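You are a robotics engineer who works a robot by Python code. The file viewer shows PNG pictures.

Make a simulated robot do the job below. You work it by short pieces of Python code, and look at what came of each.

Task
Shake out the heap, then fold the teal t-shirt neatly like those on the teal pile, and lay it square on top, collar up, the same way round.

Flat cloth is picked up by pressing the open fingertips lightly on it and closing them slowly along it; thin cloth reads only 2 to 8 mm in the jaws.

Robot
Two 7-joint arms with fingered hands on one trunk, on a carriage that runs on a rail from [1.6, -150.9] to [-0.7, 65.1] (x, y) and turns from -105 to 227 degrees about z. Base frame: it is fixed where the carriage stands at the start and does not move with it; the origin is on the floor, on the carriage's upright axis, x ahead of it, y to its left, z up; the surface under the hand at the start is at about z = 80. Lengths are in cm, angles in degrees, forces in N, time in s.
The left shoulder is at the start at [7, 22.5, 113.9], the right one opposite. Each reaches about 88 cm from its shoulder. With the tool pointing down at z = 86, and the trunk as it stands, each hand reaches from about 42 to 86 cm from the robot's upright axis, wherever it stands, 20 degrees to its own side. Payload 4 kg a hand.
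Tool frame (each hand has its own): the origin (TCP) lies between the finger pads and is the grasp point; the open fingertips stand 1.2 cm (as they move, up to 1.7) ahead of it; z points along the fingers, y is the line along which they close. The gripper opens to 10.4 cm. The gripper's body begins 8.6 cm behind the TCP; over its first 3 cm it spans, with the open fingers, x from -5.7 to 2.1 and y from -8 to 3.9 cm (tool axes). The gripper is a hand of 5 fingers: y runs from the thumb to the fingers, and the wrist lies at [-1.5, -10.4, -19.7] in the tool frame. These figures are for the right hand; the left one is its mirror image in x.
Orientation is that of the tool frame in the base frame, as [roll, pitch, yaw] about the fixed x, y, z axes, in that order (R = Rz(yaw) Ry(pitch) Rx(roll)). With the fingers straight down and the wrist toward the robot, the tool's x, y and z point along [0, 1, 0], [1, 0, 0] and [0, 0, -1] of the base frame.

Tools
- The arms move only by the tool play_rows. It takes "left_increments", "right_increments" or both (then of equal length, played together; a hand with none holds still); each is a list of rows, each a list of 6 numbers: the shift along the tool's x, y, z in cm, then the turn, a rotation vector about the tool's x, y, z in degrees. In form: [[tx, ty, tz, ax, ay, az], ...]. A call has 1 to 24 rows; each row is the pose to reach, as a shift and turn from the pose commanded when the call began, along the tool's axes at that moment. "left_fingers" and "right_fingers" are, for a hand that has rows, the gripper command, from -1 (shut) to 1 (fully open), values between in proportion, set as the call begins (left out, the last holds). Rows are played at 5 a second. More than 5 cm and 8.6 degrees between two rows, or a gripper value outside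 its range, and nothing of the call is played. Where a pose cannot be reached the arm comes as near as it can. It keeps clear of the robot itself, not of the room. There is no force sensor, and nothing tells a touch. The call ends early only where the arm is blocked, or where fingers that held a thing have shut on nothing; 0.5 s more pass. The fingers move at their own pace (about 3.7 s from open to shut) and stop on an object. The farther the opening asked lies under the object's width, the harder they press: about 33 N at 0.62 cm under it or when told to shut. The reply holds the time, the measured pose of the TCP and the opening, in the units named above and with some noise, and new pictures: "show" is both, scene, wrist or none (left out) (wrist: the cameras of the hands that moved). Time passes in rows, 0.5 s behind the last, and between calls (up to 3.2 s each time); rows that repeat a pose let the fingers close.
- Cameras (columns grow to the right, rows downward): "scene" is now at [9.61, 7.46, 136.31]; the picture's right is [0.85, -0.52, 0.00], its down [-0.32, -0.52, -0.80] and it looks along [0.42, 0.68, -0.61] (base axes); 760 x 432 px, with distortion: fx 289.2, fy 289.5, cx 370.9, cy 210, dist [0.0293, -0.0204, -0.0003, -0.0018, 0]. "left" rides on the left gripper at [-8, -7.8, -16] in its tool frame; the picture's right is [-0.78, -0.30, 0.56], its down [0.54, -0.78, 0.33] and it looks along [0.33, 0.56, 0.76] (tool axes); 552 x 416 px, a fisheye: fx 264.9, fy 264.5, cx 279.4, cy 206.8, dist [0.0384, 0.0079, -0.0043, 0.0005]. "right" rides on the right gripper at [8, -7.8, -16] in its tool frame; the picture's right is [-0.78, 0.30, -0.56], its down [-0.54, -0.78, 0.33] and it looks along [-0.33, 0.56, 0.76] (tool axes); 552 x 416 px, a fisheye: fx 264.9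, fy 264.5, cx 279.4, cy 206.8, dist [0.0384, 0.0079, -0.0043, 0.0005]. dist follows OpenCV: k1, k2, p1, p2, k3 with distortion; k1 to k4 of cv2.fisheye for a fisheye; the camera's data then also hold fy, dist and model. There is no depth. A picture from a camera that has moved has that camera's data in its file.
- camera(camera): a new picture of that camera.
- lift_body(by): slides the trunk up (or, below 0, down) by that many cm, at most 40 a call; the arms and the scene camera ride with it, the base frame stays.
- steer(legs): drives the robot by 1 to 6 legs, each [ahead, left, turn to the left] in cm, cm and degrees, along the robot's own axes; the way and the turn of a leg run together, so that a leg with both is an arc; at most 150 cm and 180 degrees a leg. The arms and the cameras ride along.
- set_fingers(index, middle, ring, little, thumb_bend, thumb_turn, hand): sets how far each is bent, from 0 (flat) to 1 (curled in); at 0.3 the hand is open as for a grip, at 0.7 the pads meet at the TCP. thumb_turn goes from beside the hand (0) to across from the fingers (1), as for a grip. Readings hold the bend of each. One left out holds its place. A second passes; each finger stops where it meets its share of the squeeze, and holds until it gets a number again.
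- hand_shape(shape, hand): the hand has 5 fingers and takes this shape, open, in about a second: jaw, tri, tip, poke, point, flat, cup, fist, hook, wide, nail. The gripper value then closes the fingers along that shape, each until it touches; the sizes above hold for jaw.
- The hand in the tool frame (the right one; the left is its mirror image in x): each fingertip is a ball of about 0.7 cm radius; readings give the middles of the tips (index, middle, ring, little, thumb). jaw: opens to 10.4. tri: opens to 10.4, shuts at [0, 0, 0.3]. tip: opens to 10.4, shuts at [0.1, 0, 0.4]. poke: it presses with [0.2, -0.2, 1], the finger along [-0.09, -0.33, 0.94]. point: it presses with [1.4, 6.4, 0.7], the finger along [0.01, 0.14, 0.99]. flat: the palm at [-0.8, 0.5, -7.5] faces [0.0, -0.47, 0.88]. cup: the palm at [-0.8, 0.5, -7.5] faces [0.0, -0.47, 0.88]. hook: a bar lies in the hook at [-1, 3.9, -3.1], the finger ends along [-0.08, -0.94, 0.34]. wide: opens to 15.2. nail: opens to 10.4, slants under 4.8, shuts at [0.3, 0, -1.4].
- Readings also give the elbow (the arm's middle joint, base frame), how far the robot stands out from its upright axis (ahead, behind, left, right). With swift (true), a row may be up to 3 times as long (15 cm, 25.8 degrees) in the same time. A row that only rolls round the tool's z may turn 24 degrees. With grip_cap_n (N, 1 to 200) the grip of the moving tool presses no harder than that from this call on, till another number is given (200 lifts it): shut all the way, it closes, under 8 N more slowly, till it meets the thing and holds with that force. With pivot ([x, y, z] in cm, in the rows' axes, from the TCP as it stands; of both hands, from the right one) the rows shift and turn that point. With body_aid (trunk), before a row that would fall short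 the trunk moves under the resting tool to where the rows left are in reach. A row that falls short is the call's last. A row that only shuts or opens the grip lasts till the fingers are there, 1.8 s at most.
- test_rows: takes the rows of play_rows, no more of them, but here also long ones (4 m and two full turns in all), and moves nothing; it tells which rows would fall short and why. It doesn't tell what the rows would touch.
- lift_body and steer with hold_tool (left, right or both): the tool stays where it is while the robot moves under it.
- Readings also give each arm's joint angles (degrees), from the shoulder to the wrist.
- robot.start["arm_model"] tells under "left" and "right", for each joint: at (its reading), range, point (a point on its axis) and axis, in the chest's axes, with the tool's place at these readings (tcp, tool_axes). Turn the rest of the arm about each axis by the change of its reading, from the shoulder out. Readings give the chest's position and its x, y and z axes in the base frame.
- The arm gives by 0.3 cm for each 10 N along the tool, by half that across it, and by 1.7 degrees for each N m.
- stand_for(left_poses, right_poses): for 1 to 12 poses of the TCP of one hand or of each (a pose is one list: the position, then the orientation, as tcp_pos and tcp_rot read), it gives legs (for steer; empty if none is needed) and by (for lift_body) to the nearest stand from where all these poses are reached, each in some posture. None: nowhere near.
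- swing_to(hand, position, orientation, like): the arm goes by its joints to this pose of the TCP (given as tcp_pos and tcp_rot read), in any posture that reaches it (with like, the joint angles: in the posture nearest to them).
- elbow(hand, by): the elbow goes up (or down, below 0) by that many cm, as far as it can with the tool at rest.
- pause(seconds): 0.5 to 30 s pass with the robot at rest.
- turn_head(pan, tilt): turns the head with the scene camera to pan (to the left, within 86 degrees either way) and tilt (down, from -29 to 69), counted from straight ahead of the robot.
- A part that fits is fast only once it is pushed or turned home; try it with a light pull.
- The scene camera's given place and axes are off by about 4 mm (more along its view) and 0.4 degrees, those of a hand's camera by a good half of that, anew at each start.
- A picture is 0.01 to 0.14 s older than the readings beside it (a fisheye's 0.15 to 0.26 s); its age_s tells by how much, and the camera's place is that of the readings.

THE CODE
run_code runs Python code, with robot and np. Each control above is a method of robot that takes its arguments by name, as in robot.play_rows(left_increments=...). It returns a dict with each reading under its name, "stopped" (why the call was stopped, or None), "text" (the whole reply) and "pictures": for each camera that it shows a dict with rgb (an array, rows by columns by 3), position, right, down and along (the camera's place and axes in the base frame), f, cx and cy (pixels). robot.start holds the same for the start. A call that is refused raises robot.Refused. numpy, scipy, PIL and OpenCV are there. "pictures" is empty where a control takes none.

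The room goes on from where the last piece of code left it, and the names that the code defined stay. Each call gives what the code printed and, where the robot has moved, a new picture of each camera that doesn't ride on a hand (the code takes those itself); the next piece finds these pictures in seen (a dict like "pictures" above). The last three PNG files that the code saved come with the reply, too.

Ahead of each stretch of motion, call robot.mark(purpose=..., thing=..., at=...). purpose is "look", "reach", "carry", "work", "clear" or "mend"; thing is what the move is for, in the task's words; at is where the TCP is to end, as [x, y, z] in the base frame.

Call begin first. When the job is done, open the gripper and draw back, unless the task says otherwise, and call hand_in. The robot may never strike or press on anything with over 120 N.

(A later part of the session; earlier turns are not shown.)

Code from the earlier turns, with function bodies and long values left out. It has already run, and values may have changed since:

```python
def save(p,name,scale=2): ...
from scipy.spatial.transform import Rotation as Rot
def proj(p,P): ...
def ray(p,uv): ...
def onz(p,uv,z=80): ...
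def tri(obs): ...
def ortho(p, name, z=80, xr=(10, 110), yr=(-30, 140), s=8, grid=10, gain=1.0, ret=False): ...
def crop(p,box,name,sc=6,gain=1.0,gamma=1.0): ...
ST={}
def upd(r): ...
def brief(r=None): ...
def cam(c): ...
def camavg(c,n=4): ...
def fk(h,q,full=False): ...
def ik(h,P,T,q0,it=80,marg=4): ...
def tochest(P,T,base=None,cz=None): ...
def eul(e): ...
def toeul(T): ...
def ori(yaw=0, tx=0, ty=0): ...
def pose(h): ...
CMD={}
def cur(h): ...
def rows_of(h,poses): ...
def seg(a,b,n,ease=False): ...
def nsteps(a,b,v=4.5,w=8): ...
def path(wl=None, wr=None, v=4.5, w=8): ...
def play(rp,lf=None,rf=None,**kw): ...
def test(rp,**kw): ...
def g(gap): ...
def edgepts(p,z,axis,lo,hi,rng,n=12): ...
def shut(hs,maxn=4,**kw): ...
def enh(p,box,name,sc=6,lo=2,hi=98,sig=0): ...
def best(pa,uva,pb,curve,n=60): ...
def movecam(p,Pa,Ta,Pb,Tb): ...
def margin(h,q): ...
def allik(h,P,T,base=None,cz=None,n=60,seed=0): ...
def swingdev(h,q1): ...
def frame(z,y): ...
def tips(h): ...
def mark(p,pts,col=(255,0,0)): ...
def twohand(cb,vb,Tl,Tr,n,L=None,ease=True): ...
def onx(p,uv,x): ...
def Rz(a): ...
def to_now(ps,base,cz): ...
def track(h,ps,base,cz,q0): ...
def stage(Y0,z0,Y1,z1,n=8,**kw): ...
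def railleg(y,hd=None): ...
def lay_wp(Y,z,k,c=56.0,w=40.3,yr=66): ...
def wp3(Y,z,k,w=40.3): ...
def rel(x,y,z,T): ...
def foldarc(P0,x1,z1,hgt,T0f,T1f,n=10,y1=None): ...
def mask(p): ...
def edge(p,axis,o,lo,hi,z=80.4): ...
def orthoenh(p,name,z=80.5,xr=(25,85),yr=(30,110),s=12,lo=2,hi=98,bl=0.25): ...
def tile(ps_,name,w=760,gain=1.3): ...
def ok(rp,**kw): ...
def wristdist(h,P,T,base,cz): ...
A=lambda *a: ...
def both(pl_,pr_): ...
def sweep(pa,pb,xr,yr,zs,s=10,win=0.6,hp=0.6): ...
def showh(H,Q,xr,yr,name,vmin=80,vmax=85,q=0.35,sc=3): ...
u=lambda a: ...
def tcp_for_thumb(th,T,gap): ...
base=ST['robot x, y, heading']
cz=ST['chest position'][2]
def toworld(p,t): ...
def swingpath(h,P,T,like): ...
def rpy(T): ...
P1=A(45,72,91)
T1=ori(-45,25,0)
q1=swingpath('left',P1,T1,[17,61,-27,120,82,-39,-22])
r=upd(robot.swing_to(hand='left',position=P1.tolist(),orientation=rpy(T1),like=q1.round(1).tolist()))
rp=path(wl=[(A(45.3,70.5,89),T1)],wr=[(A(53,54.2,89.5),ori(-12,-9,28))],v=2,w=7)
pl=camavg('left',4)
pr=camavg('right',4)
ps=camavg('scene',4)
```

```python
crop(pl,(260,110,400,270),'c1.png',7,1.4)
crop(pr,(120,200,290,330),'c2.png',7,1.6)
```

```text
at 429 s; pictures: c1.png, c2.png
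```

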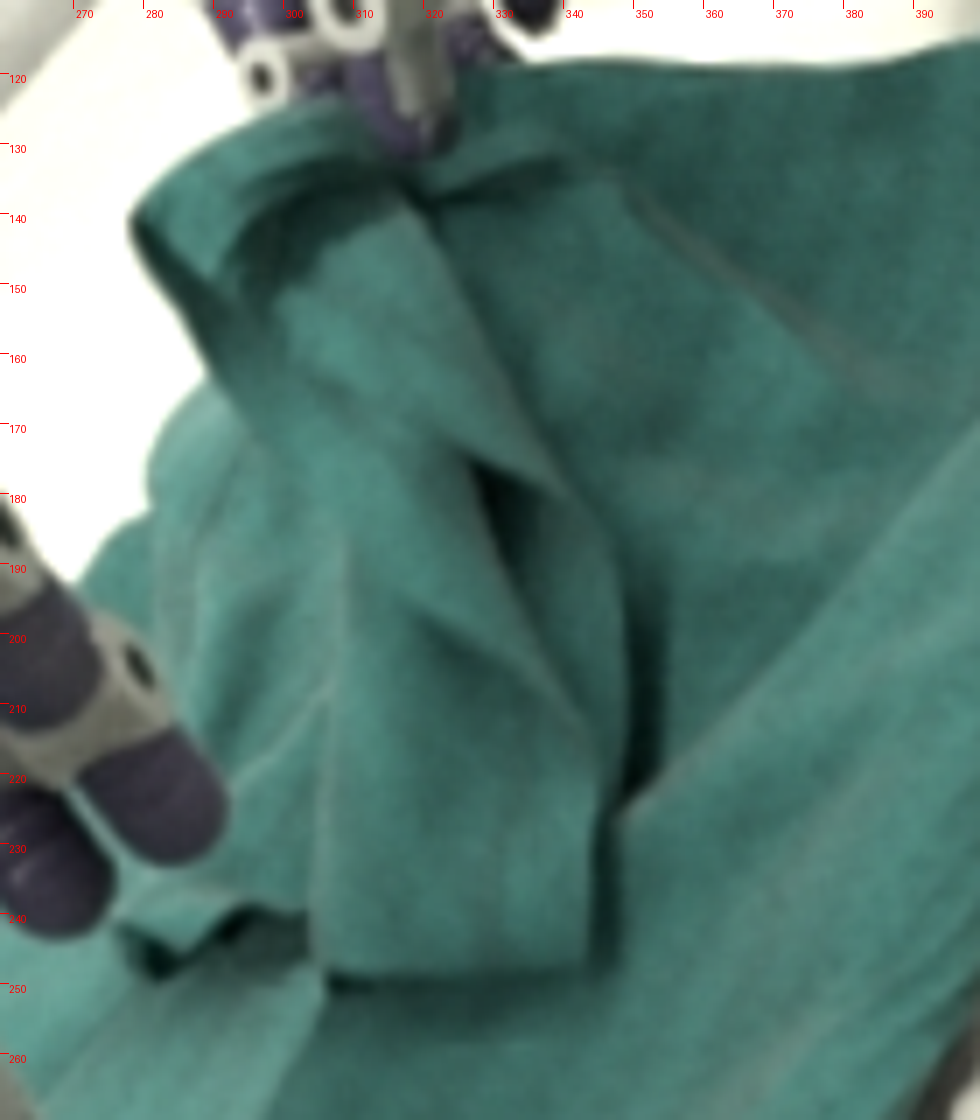

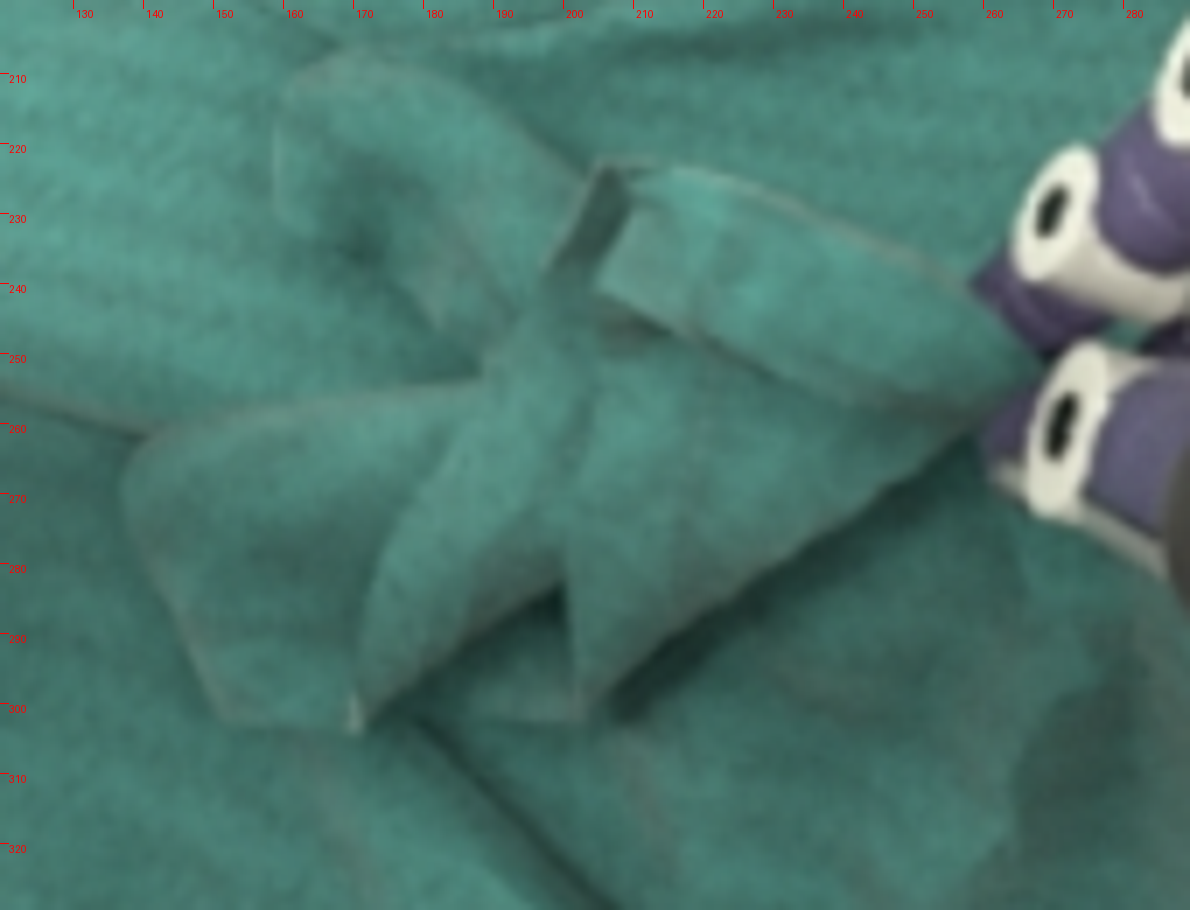

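```python
F={'armpit':((306,249),(140,262)),'lowcorner':((343,247),(152,302)),'k1':((344,218),(170,304)),'k2':((278,141),(206,223)),'k3':((340,180),(202,301)),'seam':((347,227),(178,302)),'notch':((326,175),(200,283)),'k4':((348,195),(187,301))}
for k,(a,b) in F.items():
    X,r=tri([(pl,a),(pr,b)]); print(k,X.round(1),r)
xr=(40,60); yr=(50,72)
H,Q=sweep(pl,pr,xr,yr,np.arange(80,90,0.1))
showh(H,Q,xr,yr,'hh.png')
```

```text
armpit [50.9 67.  83. ] [0.18 0.18]
lowcorner [47.5 65.2 81.5] [0.03 0.03]
k1 [47.8 62.8 83.1] [0.07 0.07]
k2 [53.5 59.  91.8] [0.09 0.09]
k3 [48.8 59.4 85.3] [0.05 0.05]
seam [48.4 62.7 81.4] [0.09 0.09]
notch [50.1 59.6 86.4] [0.16 0.16]
k4 [48.2 60.7 84.1] [0.44 0.44]
at 429 s; pictures: hh.png
```

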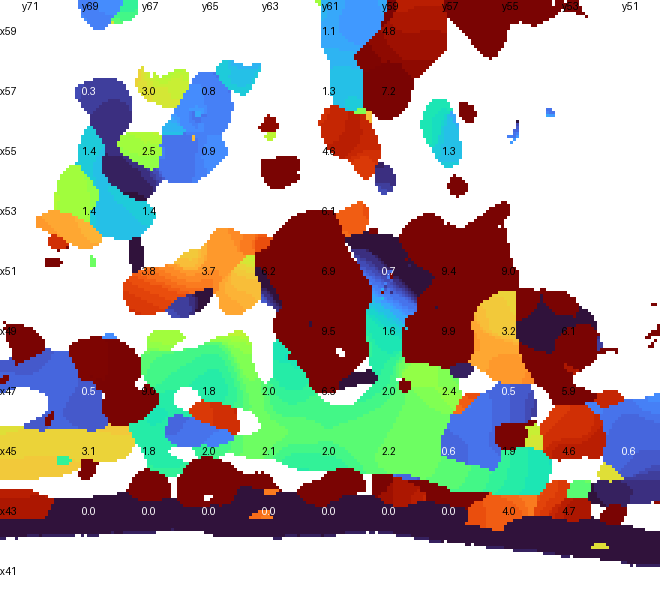

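```python
for yaw,tx in ((-12,45),(-20,42),(-28,40)):
    TG=ori(yaw,tx,0)
    W=[(tcp_for_thumb((44.6,64.5,84.5),TG,2.6),TG),(tcp_for_thumb((45.9,63.3,82.5),TG,2.6),TG),(tcp_for_thumb((48.5,63.1,82.1),TG,2.6),TG),(A(53,67,89),ori(-35,12,0)),(A(58,69.5,83.5),ori(-45,-15,0))]
    rp=path(wl=W); print(yaw,tx,ok(rp),len(rp['left']))
    tr=track('left',rp['left'][:9:2],base,cz,ST['left_joint angles']); print(tr[-2:])
```

```text
-12 45 (True, 'every row is in reach') 17
[(np.float64(0.0), 21, [-5, 19, -20, 122, 4, -28, 13], [6.0, 33.0, -32.0], [33.0, 19.0, -23.0]), (np.float64(0.0), 21, [9, 33, -25, 123, 21, -43, 13], [13.0, 40.0, -28.0], [37.0, 22.0, -18.0])]
-20 42 (True, 'every row is in reach') 15
[(np.float64(0.0), 22, [7, 33, -25, 121, 27, -37, 8], [12.0, 40.0, -28.0], [37.0, 22.0, -19.0]), (np.float64(0.0), 26, [24, 41, -31, 118, 44, -51, 6], [19.0, 44.0, -24.0], [42.0, 24.0, -13.0])]
-28 40 (True, 'every row is in reach') 13
[(np.float64(0.0), 26, [22, 41, -31, 117, 47, -46, 2], [18.0, 44.0, -24.0], [42.0, 24.0, -14.0]), (np.float64(0.0), 34, [40, 42, -38, 110, 60, -63, 0], [25.0, 44.0, -19.0], [47.0, 24.0, -8.0])]
at 429 s; pictures: scene
```

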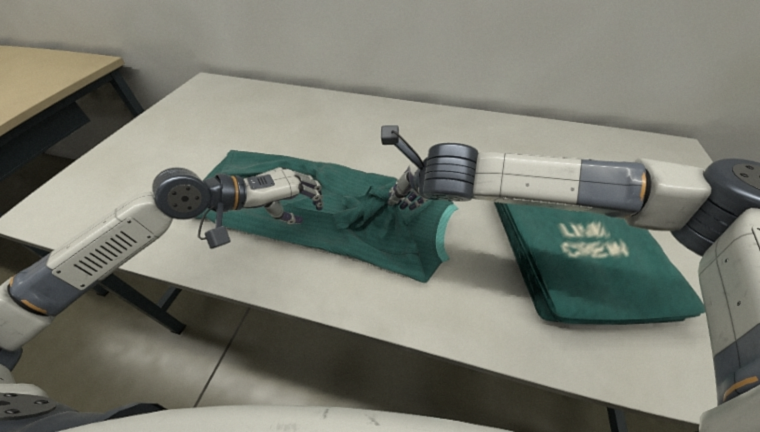

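```python
TG=ori(-18,42,0)
W=[(tcp_for_thumb((44.4,65.0,84.6),TG,2.6),TG),(tcp_for_thumb((46.0,63.3,82.55),TG,2.6),TG)]
rp=path(wl=W,v=[2.5,1.5]); play(rp,lf=g(2.7)); brief(); print(tips('left').round(2))
pl=camavg('left',3); pr=camavg('right',3)
crop(pl,(220,150,400,330),'c1.png',5,1.4); crop(pr,(100,200,290,350),'c2.png',5,1.6)
```

```text
t 431.3 stopped None base [-0.31, 44.11, 10.0] chest [-0.41, 44.45, 113.92]
  left [47.38, 62.81, 84.16] [138.0, -0.4, 72.1] gap 2.47 q [-5.9, 24.9, -19.2, 125.8, 15.8, -31.0, 6.1] elb [-1.0, 81.1, 82.8]
  right [53.04, 54.19, 89.48] [-171.2, -27.9, 77.8] gap 0.0 q [83.2, 31.4, -93.9, 112.6, -134.7, 69.6, -60.9] elb [42.5, 12.9, 110.3]
[[48.93 61.61 85.26]
 [49.45 63.23 85.25]
 [49.77 64.95 85.6 ]
 [49.74 66.55 86.63]
 [46.12 63.26 82.51]]
at 431 s; pictures: scene, c1.png, c2.png
```

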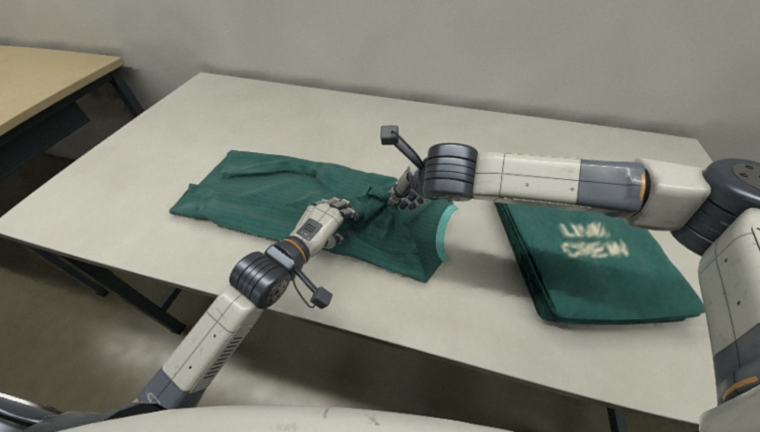

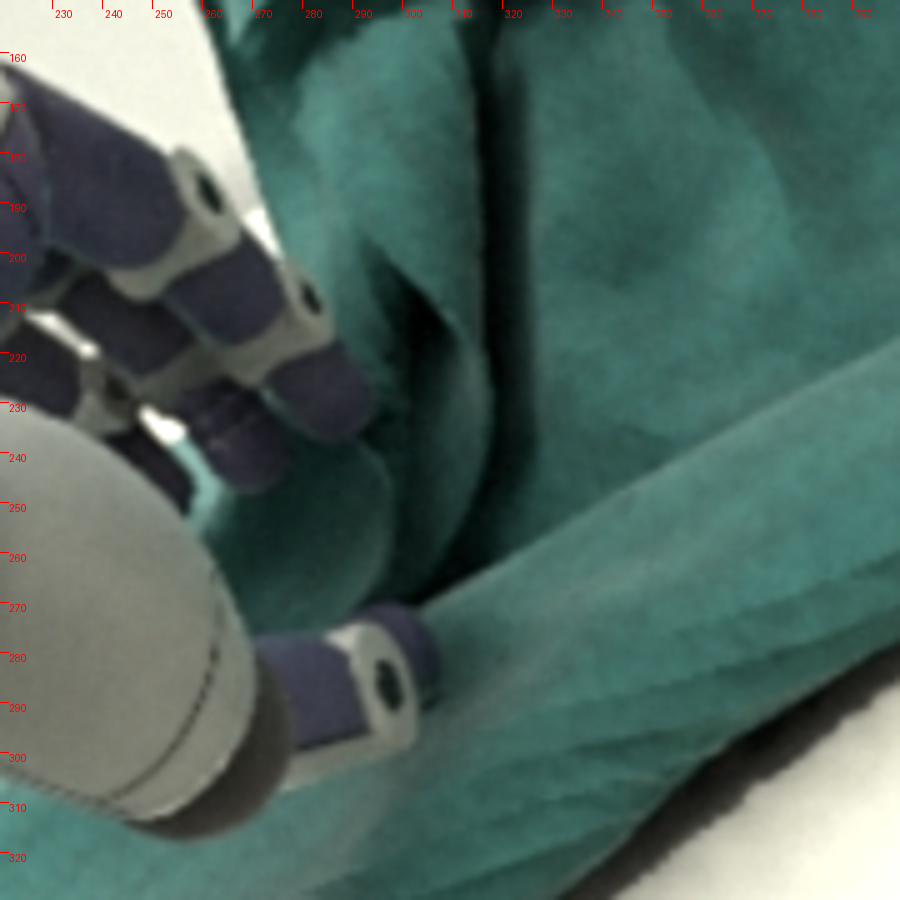

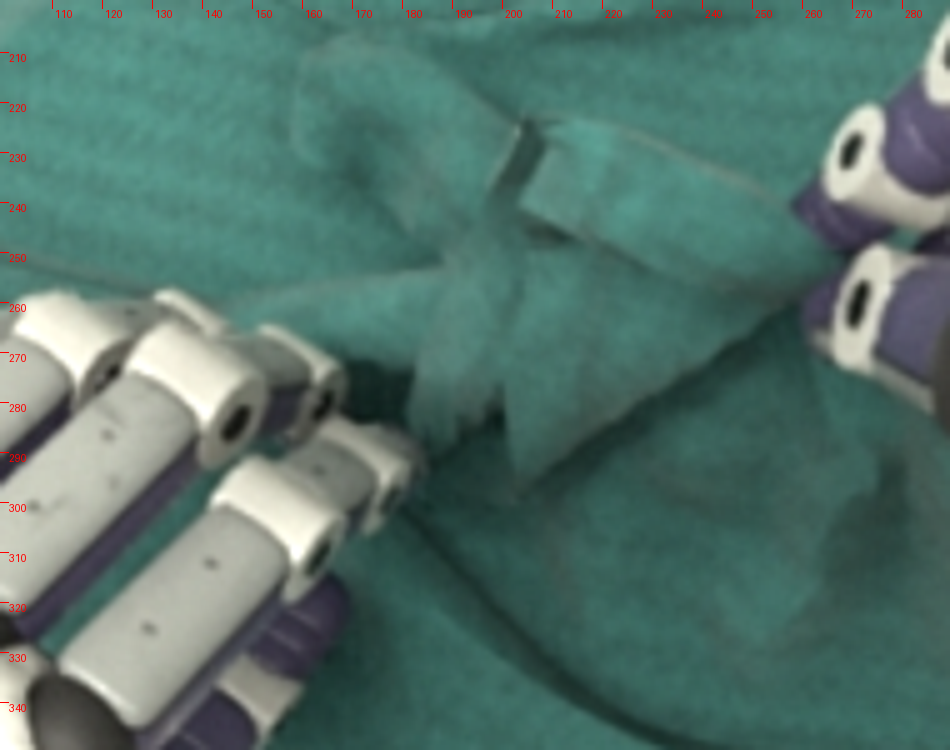

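```python
P,T=cur('left')
rp=path(wl=[(P+A(1.1,0.1,-0.45),T),(P+A(2.3,0.2,-0.55),T)],v=0.8); play(rp)
pl=camavg('left',2); crop(pl,(220,150,400,330),'c1.png',4,1.5)
P,T=cur('left')
play({'left':seg((P,T),(P+A(0.5,0,0.1),T),2)},lf=-1); 
if ST['left_finger_gap']>1: shut(['left'])
brief(); print(ST['left_fingertips']); print(tips('left').round(2))
pl=camavg('left',3); pr=camavg('right',3); crop(pl,(220,150,400,330),'c2.png',4,1.5); crop(pr,(100,200,290,350),'c3.png',4,1.6)
```

```text
t 433.4 stopped None base [-0.31, 44.11, 10.0] chest [-0.42, 44.45, 113.92]
  left [50.12, 63.05, 83.72] [138.0, -0.4, 72.1] gap 0.1 q [-1.1, 24.3, -20.6, 120.9, 17.2, -30.3, 5.8] elb [1.6, 81.2, 82.6]
  right [53.03, 54.19, 89.49] [-171.3, -27.9, 78.0] gap 0.0 q [83.2, 31.4, -93.9, 112.6, -134.7, 69.6, -60.9] elb [42.5, 12.9, 110.2]
[[-0.58, 0.6, 0.43], [1.16, 0.83, 0.38], [2.85, 1.02, -0.05], [4.36, 1.17, -1.22], [0.0, -1.0, 0.25]]
[[50.64 62.27 83.8 ]
 [51.3  63.88 84.  ]
 [51.68 65.53 84.46]
 [51.51 67.17 85.44]
 [49.57 63.23 82.87]]
at 434 s; pictures: scene, c1.png, c2.png, c3.png
```

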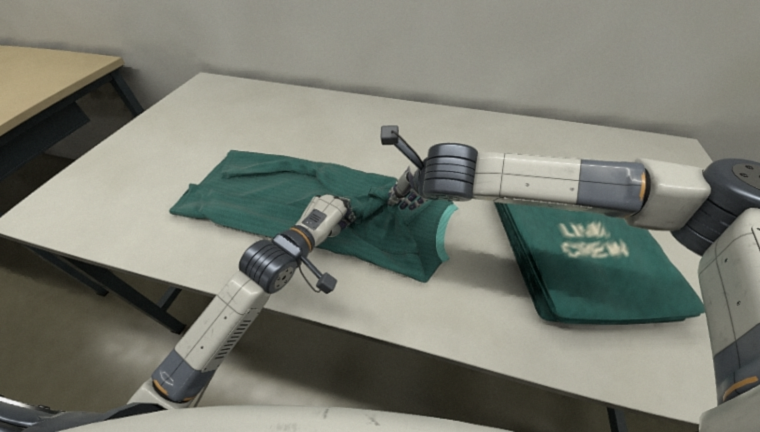

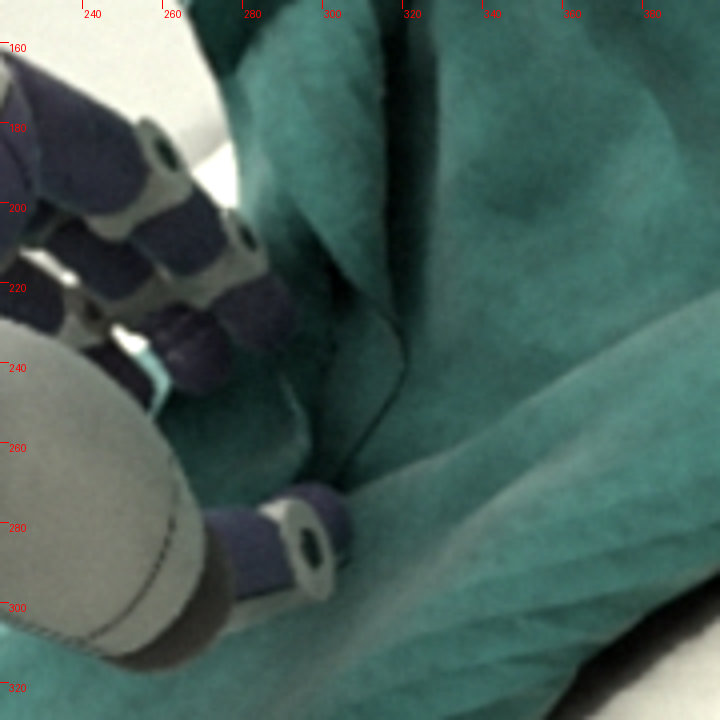

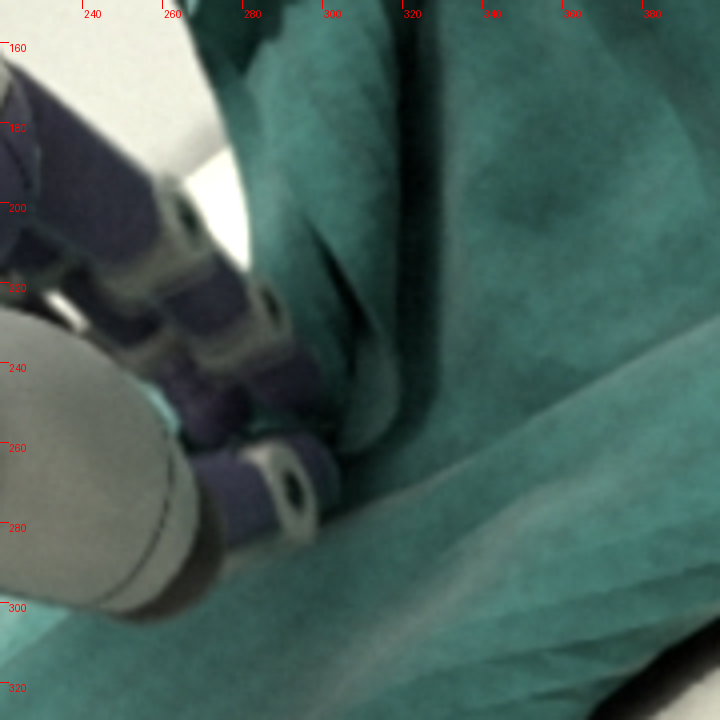

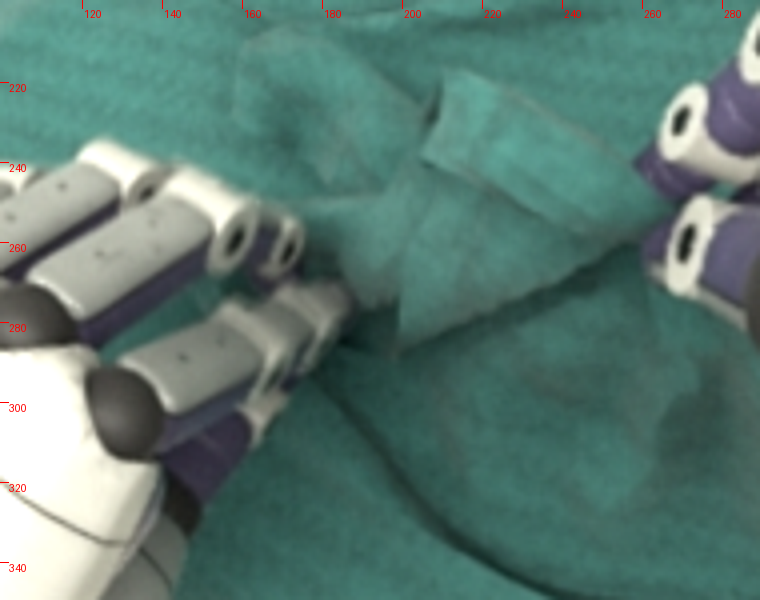

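```python
robot.mark(purpose='work',thing='near cuff of the teal t-shirt',at=[56,67.5,85])
P,T=cur('left')
wl=[(P,T),(A(50.6,64.2,85.6),ori(-22,33,0)),(A(53,66.3,86.8),ori(-32,15,0))]
Pr,Tr=cur('right')
wr=[(Pr,Tr),(A(53.5,54.2,89.3),ori(-12,-9,25)),(A(55,54,88.5),ori(-15,-9,18))]
rp=path(wl=wl,wr=wr,v=1.5,w=7); print(ok(rp))
play(rp); brief(); print(ST['left_fingertips'],ST['right_fingertips'])
pl=camavg('left',3); pr=camavg('right',3); ps=camavg('scene',3)
crop(pl,(220,90,460,330),'c1.png',4,1.5); crop(pr,(80,170,310,370),'c2.png',4,1.6); crop(ps,(290,150,470,300),'c.png',5,1.7)
```

```text
(True, 'every row is in reach')
t 435.9 stopped None base [-0.31, 44.11, 10.0] chest [-0.42, 44.47, 113.92]
  left [53.01, 66.31, 86.81] [164.8, -0.1, 57.9] gap 0.0 q [30.7, 36.3, -30.3, 111.4, 51.1, -62.9, -1.1] elb [14.81, 89.6, 90.7]
  right [54.97, 54.03, 88.52] [-171.3, -18.1, 75.1] gap 0.0 q [86.0, 25.3, -95.3, 104.5, -128.0, 76.6, -65.3] elb [43.6, 16.4, 111.6]
[[-0.63, -0.26, 0.33], [0.99, 0.61, 0.5], [2.8, 0.02, 0.05], [4.19, 0.21, -1.2], [0.24, -0.12, 0.17]] [[0.68, 0.34, 0.38], [-1.17, 0.11, 0.44], [-2.79, -0.06, -0.03], [-4.34, 0.15, -1.14], [-0.04, -0.65, 0.29]]
at 437 s; pictures: scene, c1.png, c2.png, c.png
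```

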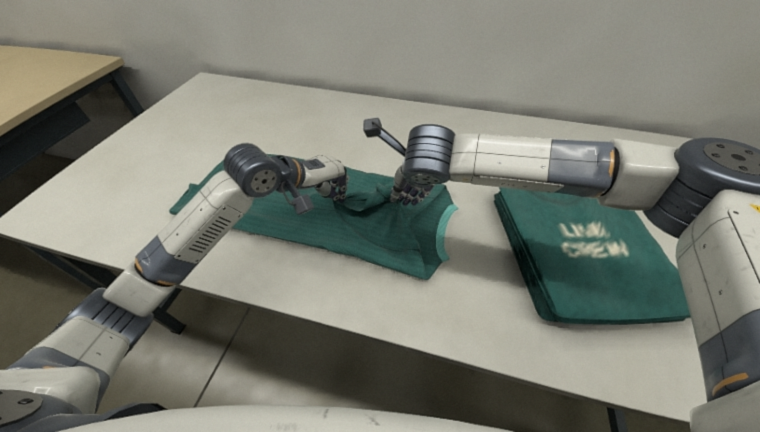

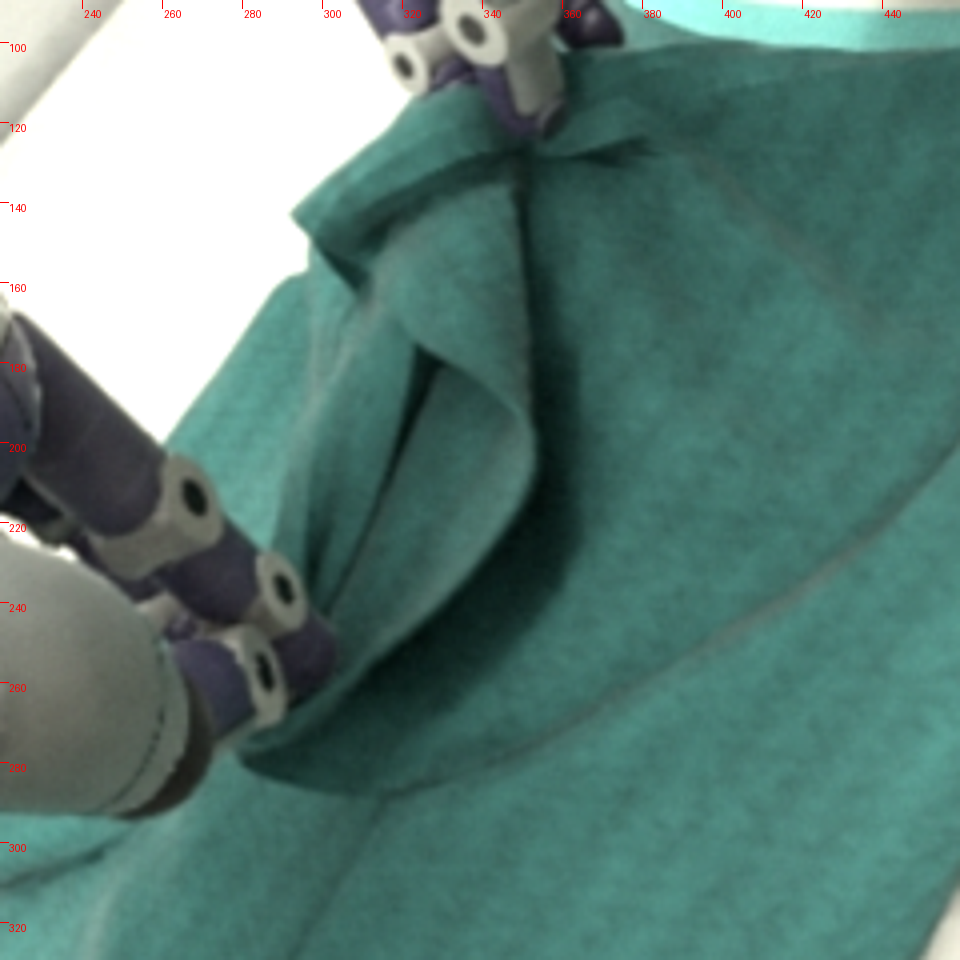

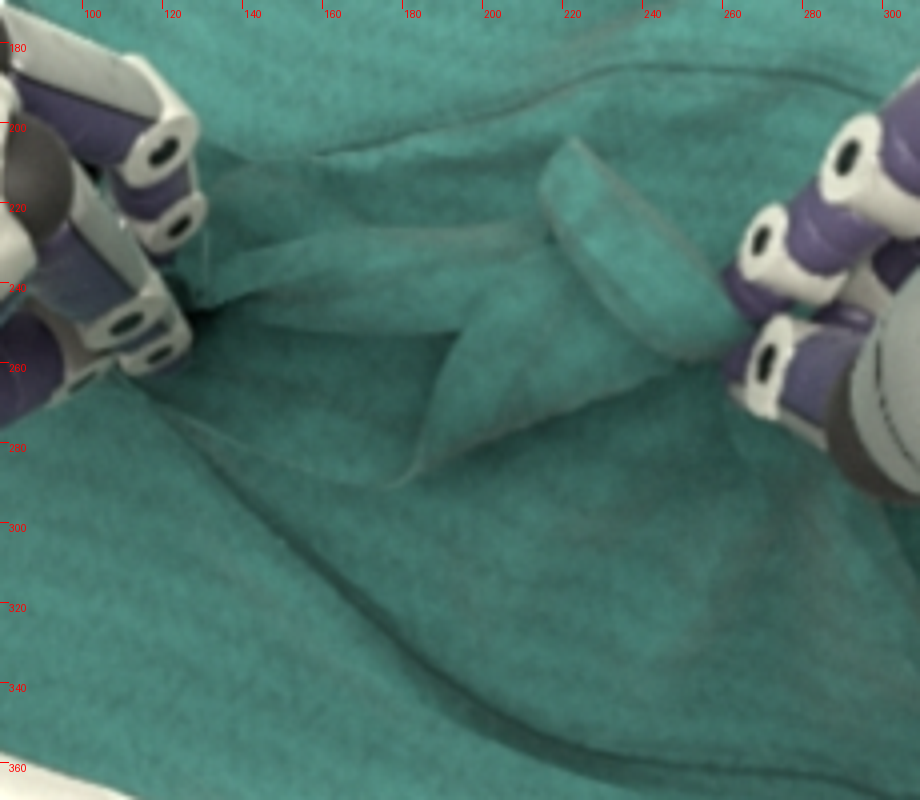

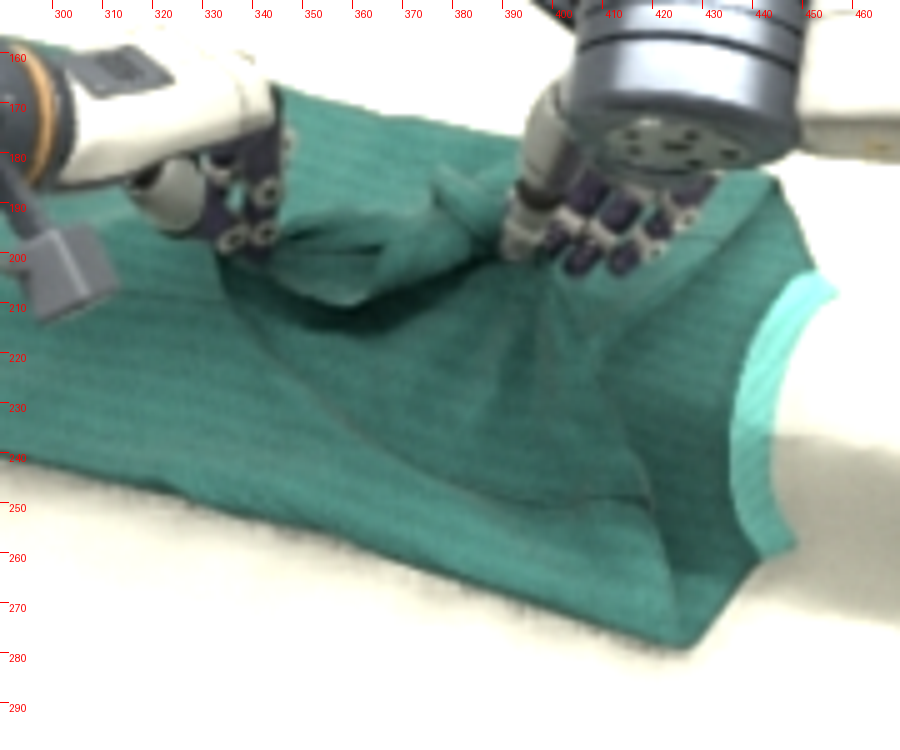

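```python
wl=[(A(55,67.5,86.2),ori(-35,5,0)),(A(56.8,68.2,84.8),ori(-38,-5,0))]
for yaw in (-60,-50,-40):
    wr=[(A(56,53.5,87.6),ori((yaw-15)/2,-5,12)),(A(57.3,52.8,85.6),ori(yaw,0,5))]
    rp=path(wl=wl,wr=wr,v=1.5,w=6); o=ok(rp); print(yaw,o,len(rp['left']))
    if o[0]: break
print(track('right',rp['right'][::2],base,cz,ST['right_joint angles']))
```

```text
-60 (True, 'every row is in reach') 10
[(np.float64(0.0), 37, [91, 22, -101, 103, -125, 77, -58], [39.0, -34.0, 0.0], [46.0, -3.0, -6.0]), (np.float64(0.0), 33, [95, 17, -106, 100, -121, 81, -49], [40.0, -31.0, 2.0], [46.0, -0.0, -6.0]), (np.float64(0.0), 30, [98, 12, -111, 96, -115, 85, -41], [40.0, -28.0, 4.0], [47.0, 2.0, -6.0]), (np.float64(0.0), 26, [99, 6, -114, 89, -109, 88, -36], [41.0, -25.0, 5.0], [49.0, 4.0, -7.0]), (np.float64(0.0), 22, [98, 2, -116, 81, -103, 92, -33], [41.0, -22.0, 4.0], [51.0, 6.0, -8.0])]
at 437 s; pictures: scene
```

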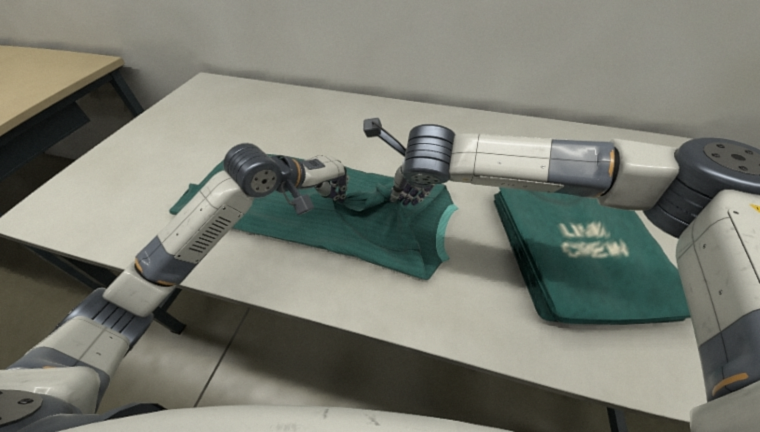

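```python
play(rp); brief(); print(ST['left_fingertips'],ST['right_fingertips'])
pl=camavg('left',3); pr=camavg('right',3); ps=camavg('scene',3)
tile([pl,pr],'h.png',gain=1.2); crop(ps,(290,130,480,300),'c.png',5,1.7); ortho(pl,'ol.png',81,(36,74),(36,80),20,gain=1.3)
```

```text
t 438.9 stopped None base [-0.31, 44.11, 10.0] chest [-0.41, 44.48, 113.94]
  left [56.81, 68.08, 84.81] [-175.0, 0.0, 52.1] gap 0.0 q [48.2, 28.9, -39.8, 90.0, 57.0, -80.1, -10.2] elb [23.3, 87.0, 94.8]
  right [57.28, 52.94, 85.58] [-179.9, -5.0, 29.8] gap 0.0 q [86.7, 3.2, -100.9, 76.4, -116.0, 105.9, -35.6] elb [43.81, 29.4, 111.6]
[[-0.63, -0.25, 0.2], [1.05, 0.79, 0.66], [2.8, 0.02, 0.05], [4.19, 0.21, -1.2], [0.19, 0.28, 0.02]] [[0.68, 0.34, 0.38], [-1.17, 0.11, 0.44], [-2.79, -0.06, -0.03], [-4.34, 0.15, -1.14], [-0.04, -0.65, 0.29]]
at 440 s; pictures: scene, h.png, c.png, ol.png
```

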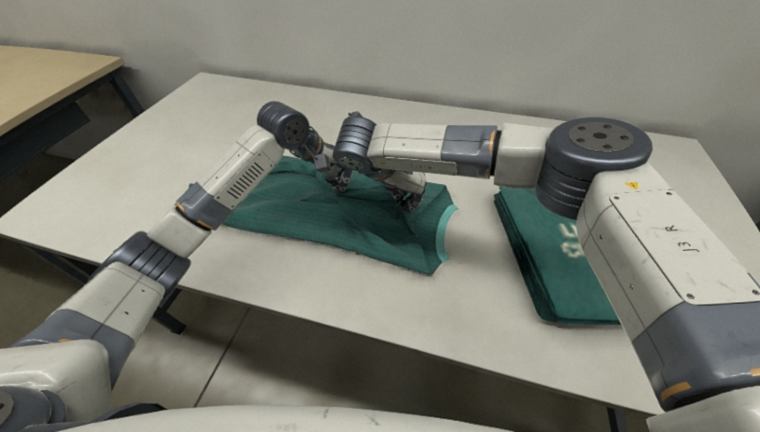

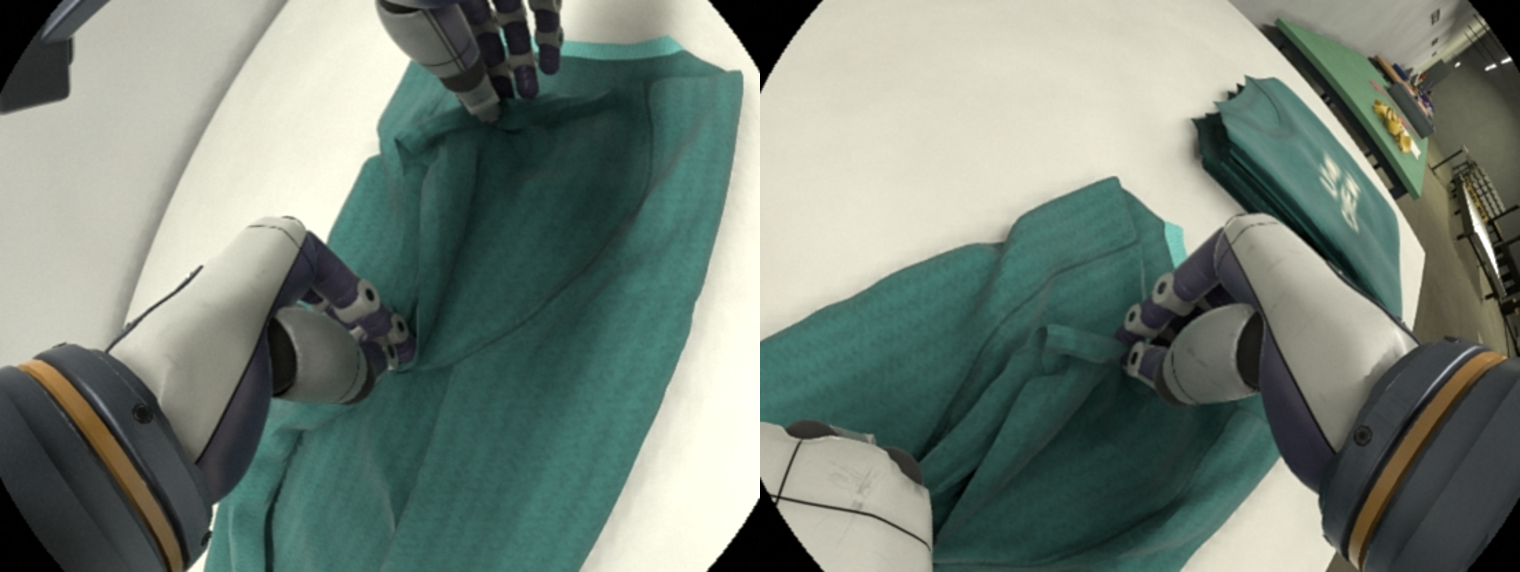

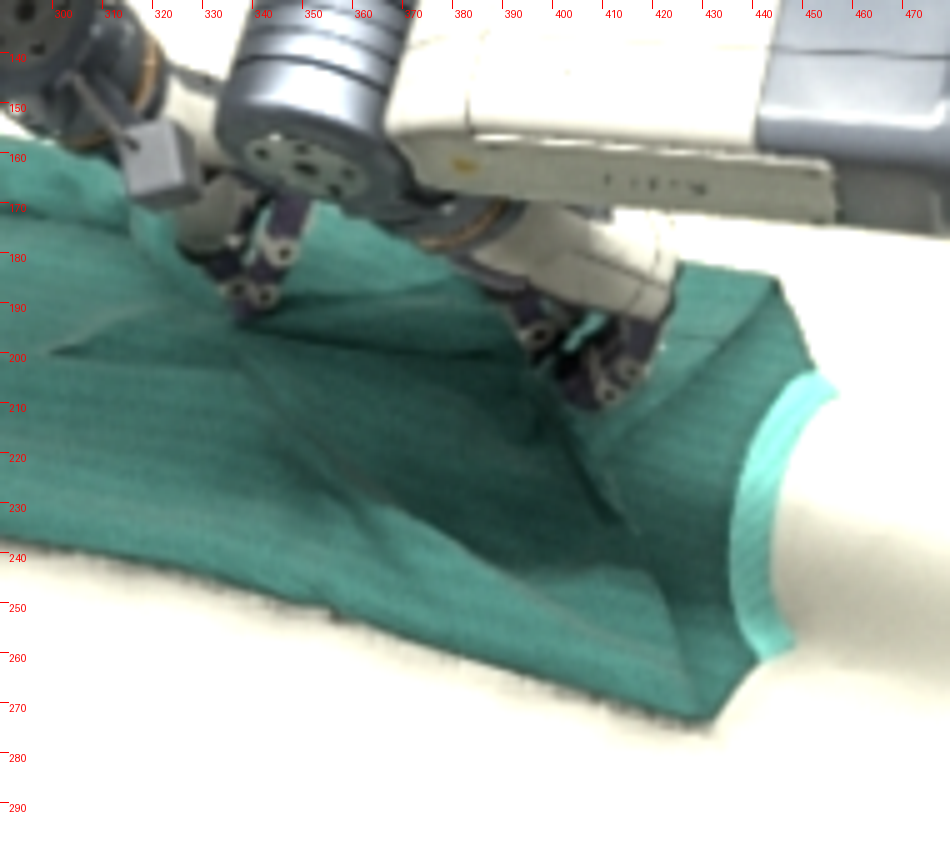

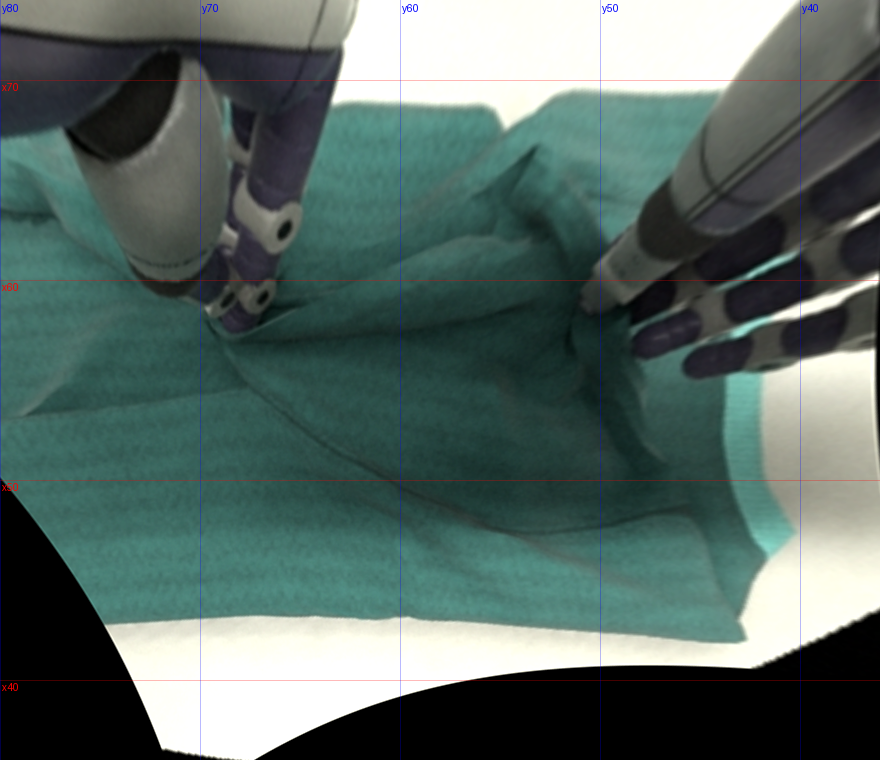

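```python
TLs=ori(-38,-5,0); TRs=ori(-60,0,3)
rp=path(wl=[(A(57.0,68.4,83.3),TLs)],wr=[(A(57.8,52.8,83.8),TRs)],v=1.1); play(rp)
robot.mark(purpose='clear',thing='near sleeve of the teal t-shirt',at=[59.5,50,88])
al=cur('left'); ar=cur('right')
bl=(A(57.6,68.4,83.3),TLs); cl=(A(60.3,68.2,83.6),ori(-38,0,0)); dl=(A(60,69.5,88),ori(-38,3,0))
br=(A(58.1,52.3,83.8),TRs); cr=(A(59.8,49.6,83.9),TRs); dr=(A(59.5,49.6,88.3),ori(-52,0,3))
rp={'left':[al]+seg(al,bl,2)+seg(bl,cl,3)+seg(cl,dl,3),'right':[ar]+seg(ar,br,2)+seg(br,cr,3)+seg(cr,dr,3)}
print(ok(rp))
play(rp,lf=g(3.2),rf=g(3.4)); brief()
pl=camavg('left',3); pr=camavg('right',3); ps=camavg('scene',3)
tile([pl,pr],'h.png',gain=1.2); crop(ps,(290,130,480,300),'c.png',5,1.7); ortho(pl,'ol.png',81,(36,74),(36,80),20,gain=1.3)
```

```text
(True, 'every row is in reach')
t 447.2 stopped None base [-0.31, 44.11, 10.0] chest [-0.44, 44.46, 113.94]
  left [59.98, 69.47, 88.07] [176.9, -0.1, 52.1] gap 3.29 q [49.4, 29.3, -35.5, 87.0, 60.4, -74.9, -15.3] elb [23.6, 87.3, 95.5]
  right [59.48, 49.6, 88.32] [180.0, -2.9, 38.0] gap 3.46 q [90.9, 9.8, -101.6, 81.5, -116.0, 102.7, -46.2] elb [44.3, 25.5, 114.0]
at 447 s; pictures: scene, h.png, c.png, ol.png
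```

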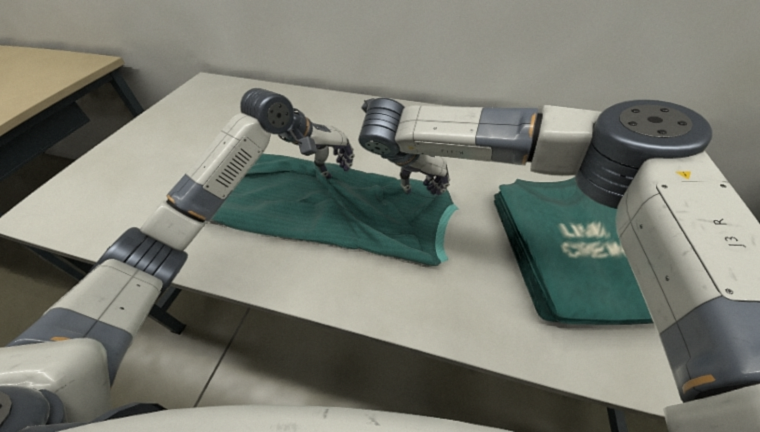

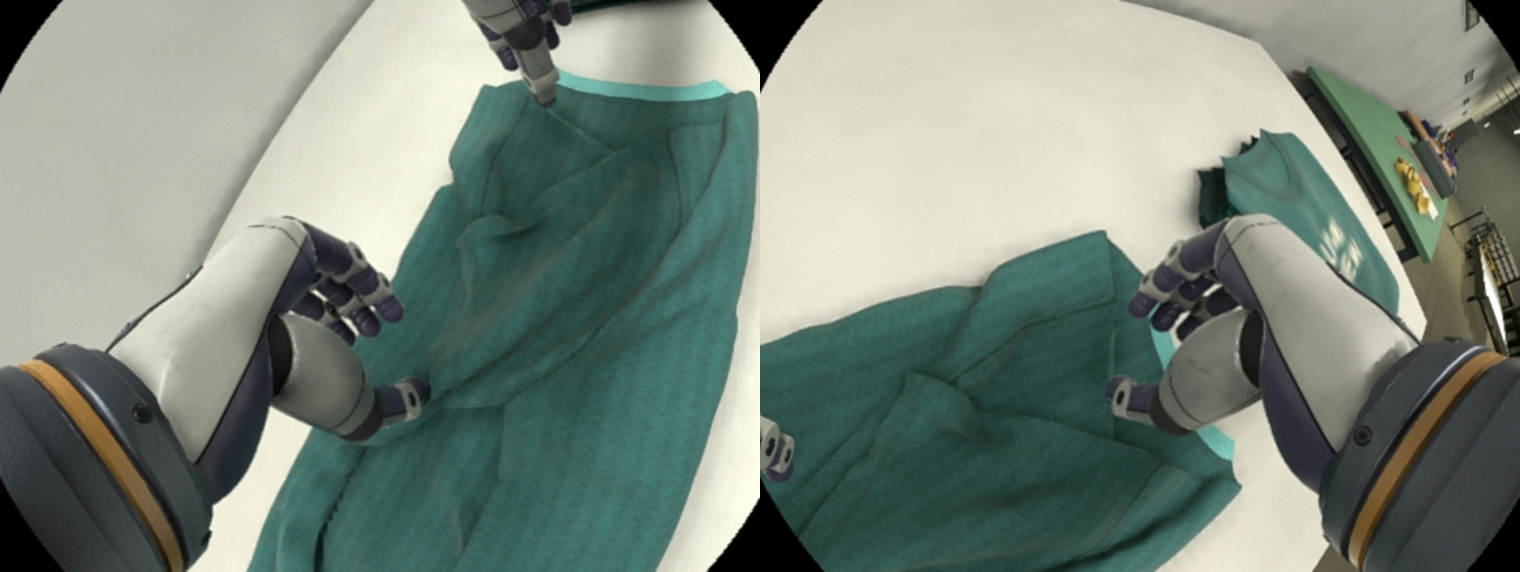

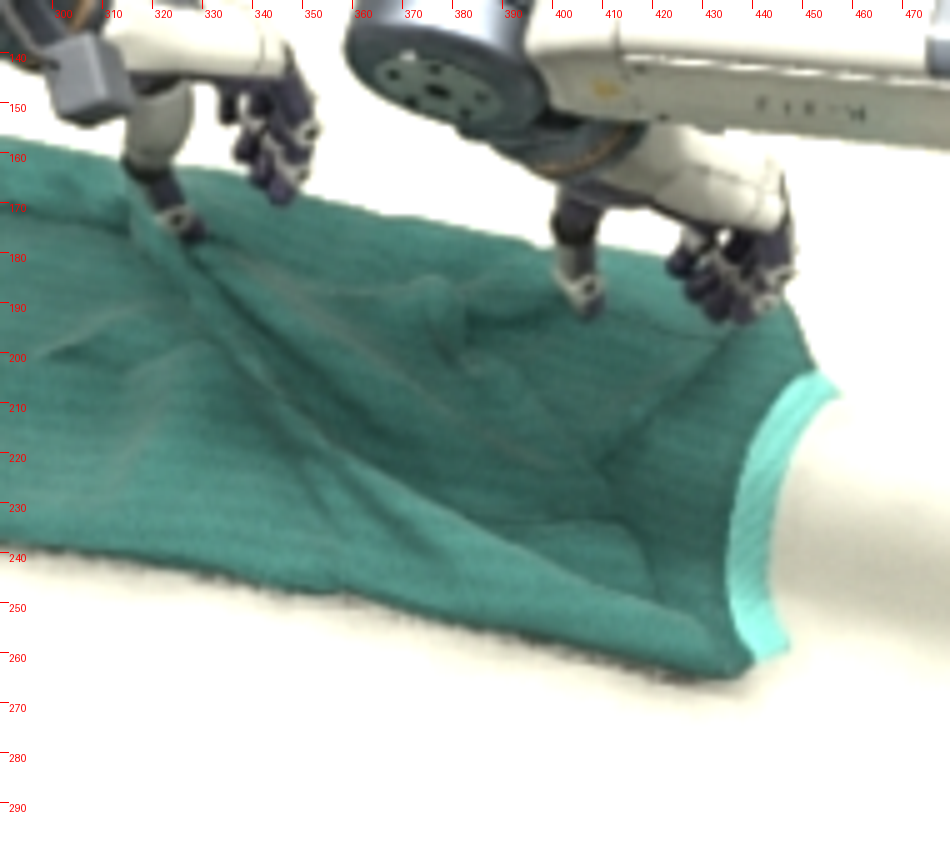

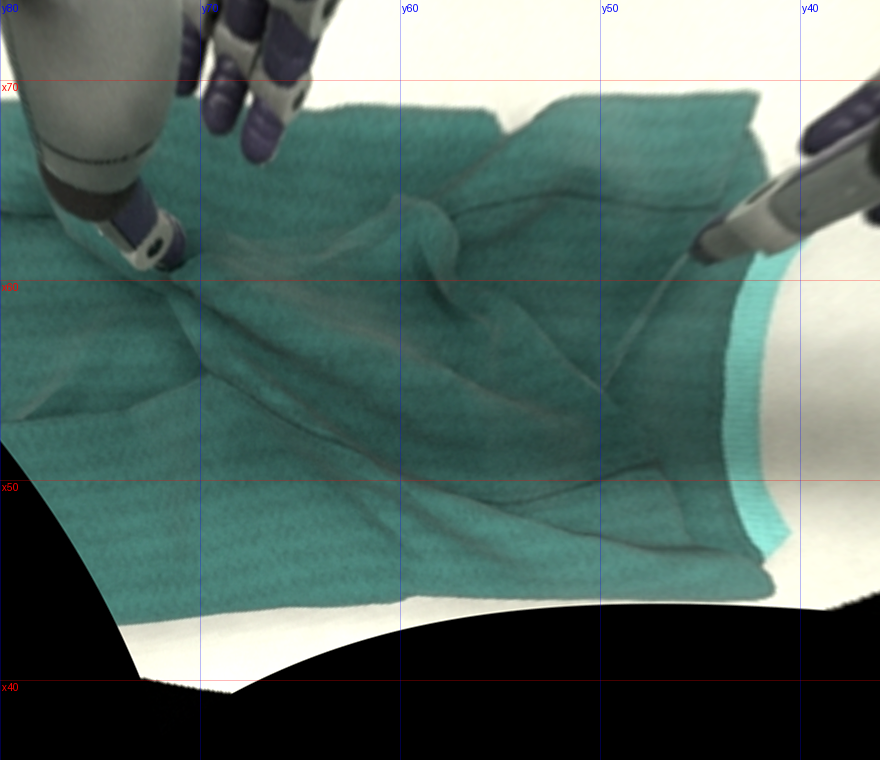

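```python
pl=camavg('left',6); ps=camavg('scene',6); pr=camavg('right',6)
crop(pl,(250,230,390,340),'c1.png',8,1.8); crop(ps,(300,150,370,210),'c2.png',14,2.2); crop(pr,(0,260,140,400),'c3.png',6,1.8)
print(ST['left_fingertips'],ST['left_bend'],tips('left').round(1))
```

```text
[[-0.54, 2.27, 0.32], [1.12, 2.24, 0.29], [2.78, 2.29, 0.02], [4.23, 2.62, -1.21], [-0.03, -2.47, 0.3]] [0.58, 0.58, 0.58, 0.58, 0.58, 1.0] [[61.5 67.6 87.9]
 [62.4 69.  87.9]
 [63.5 70.3 88.2]
 [64.6 71.2 89.4]
 [58.  71.  87.6]]
at 447 s; pictures: c1.png, c2.png, c3.png
```

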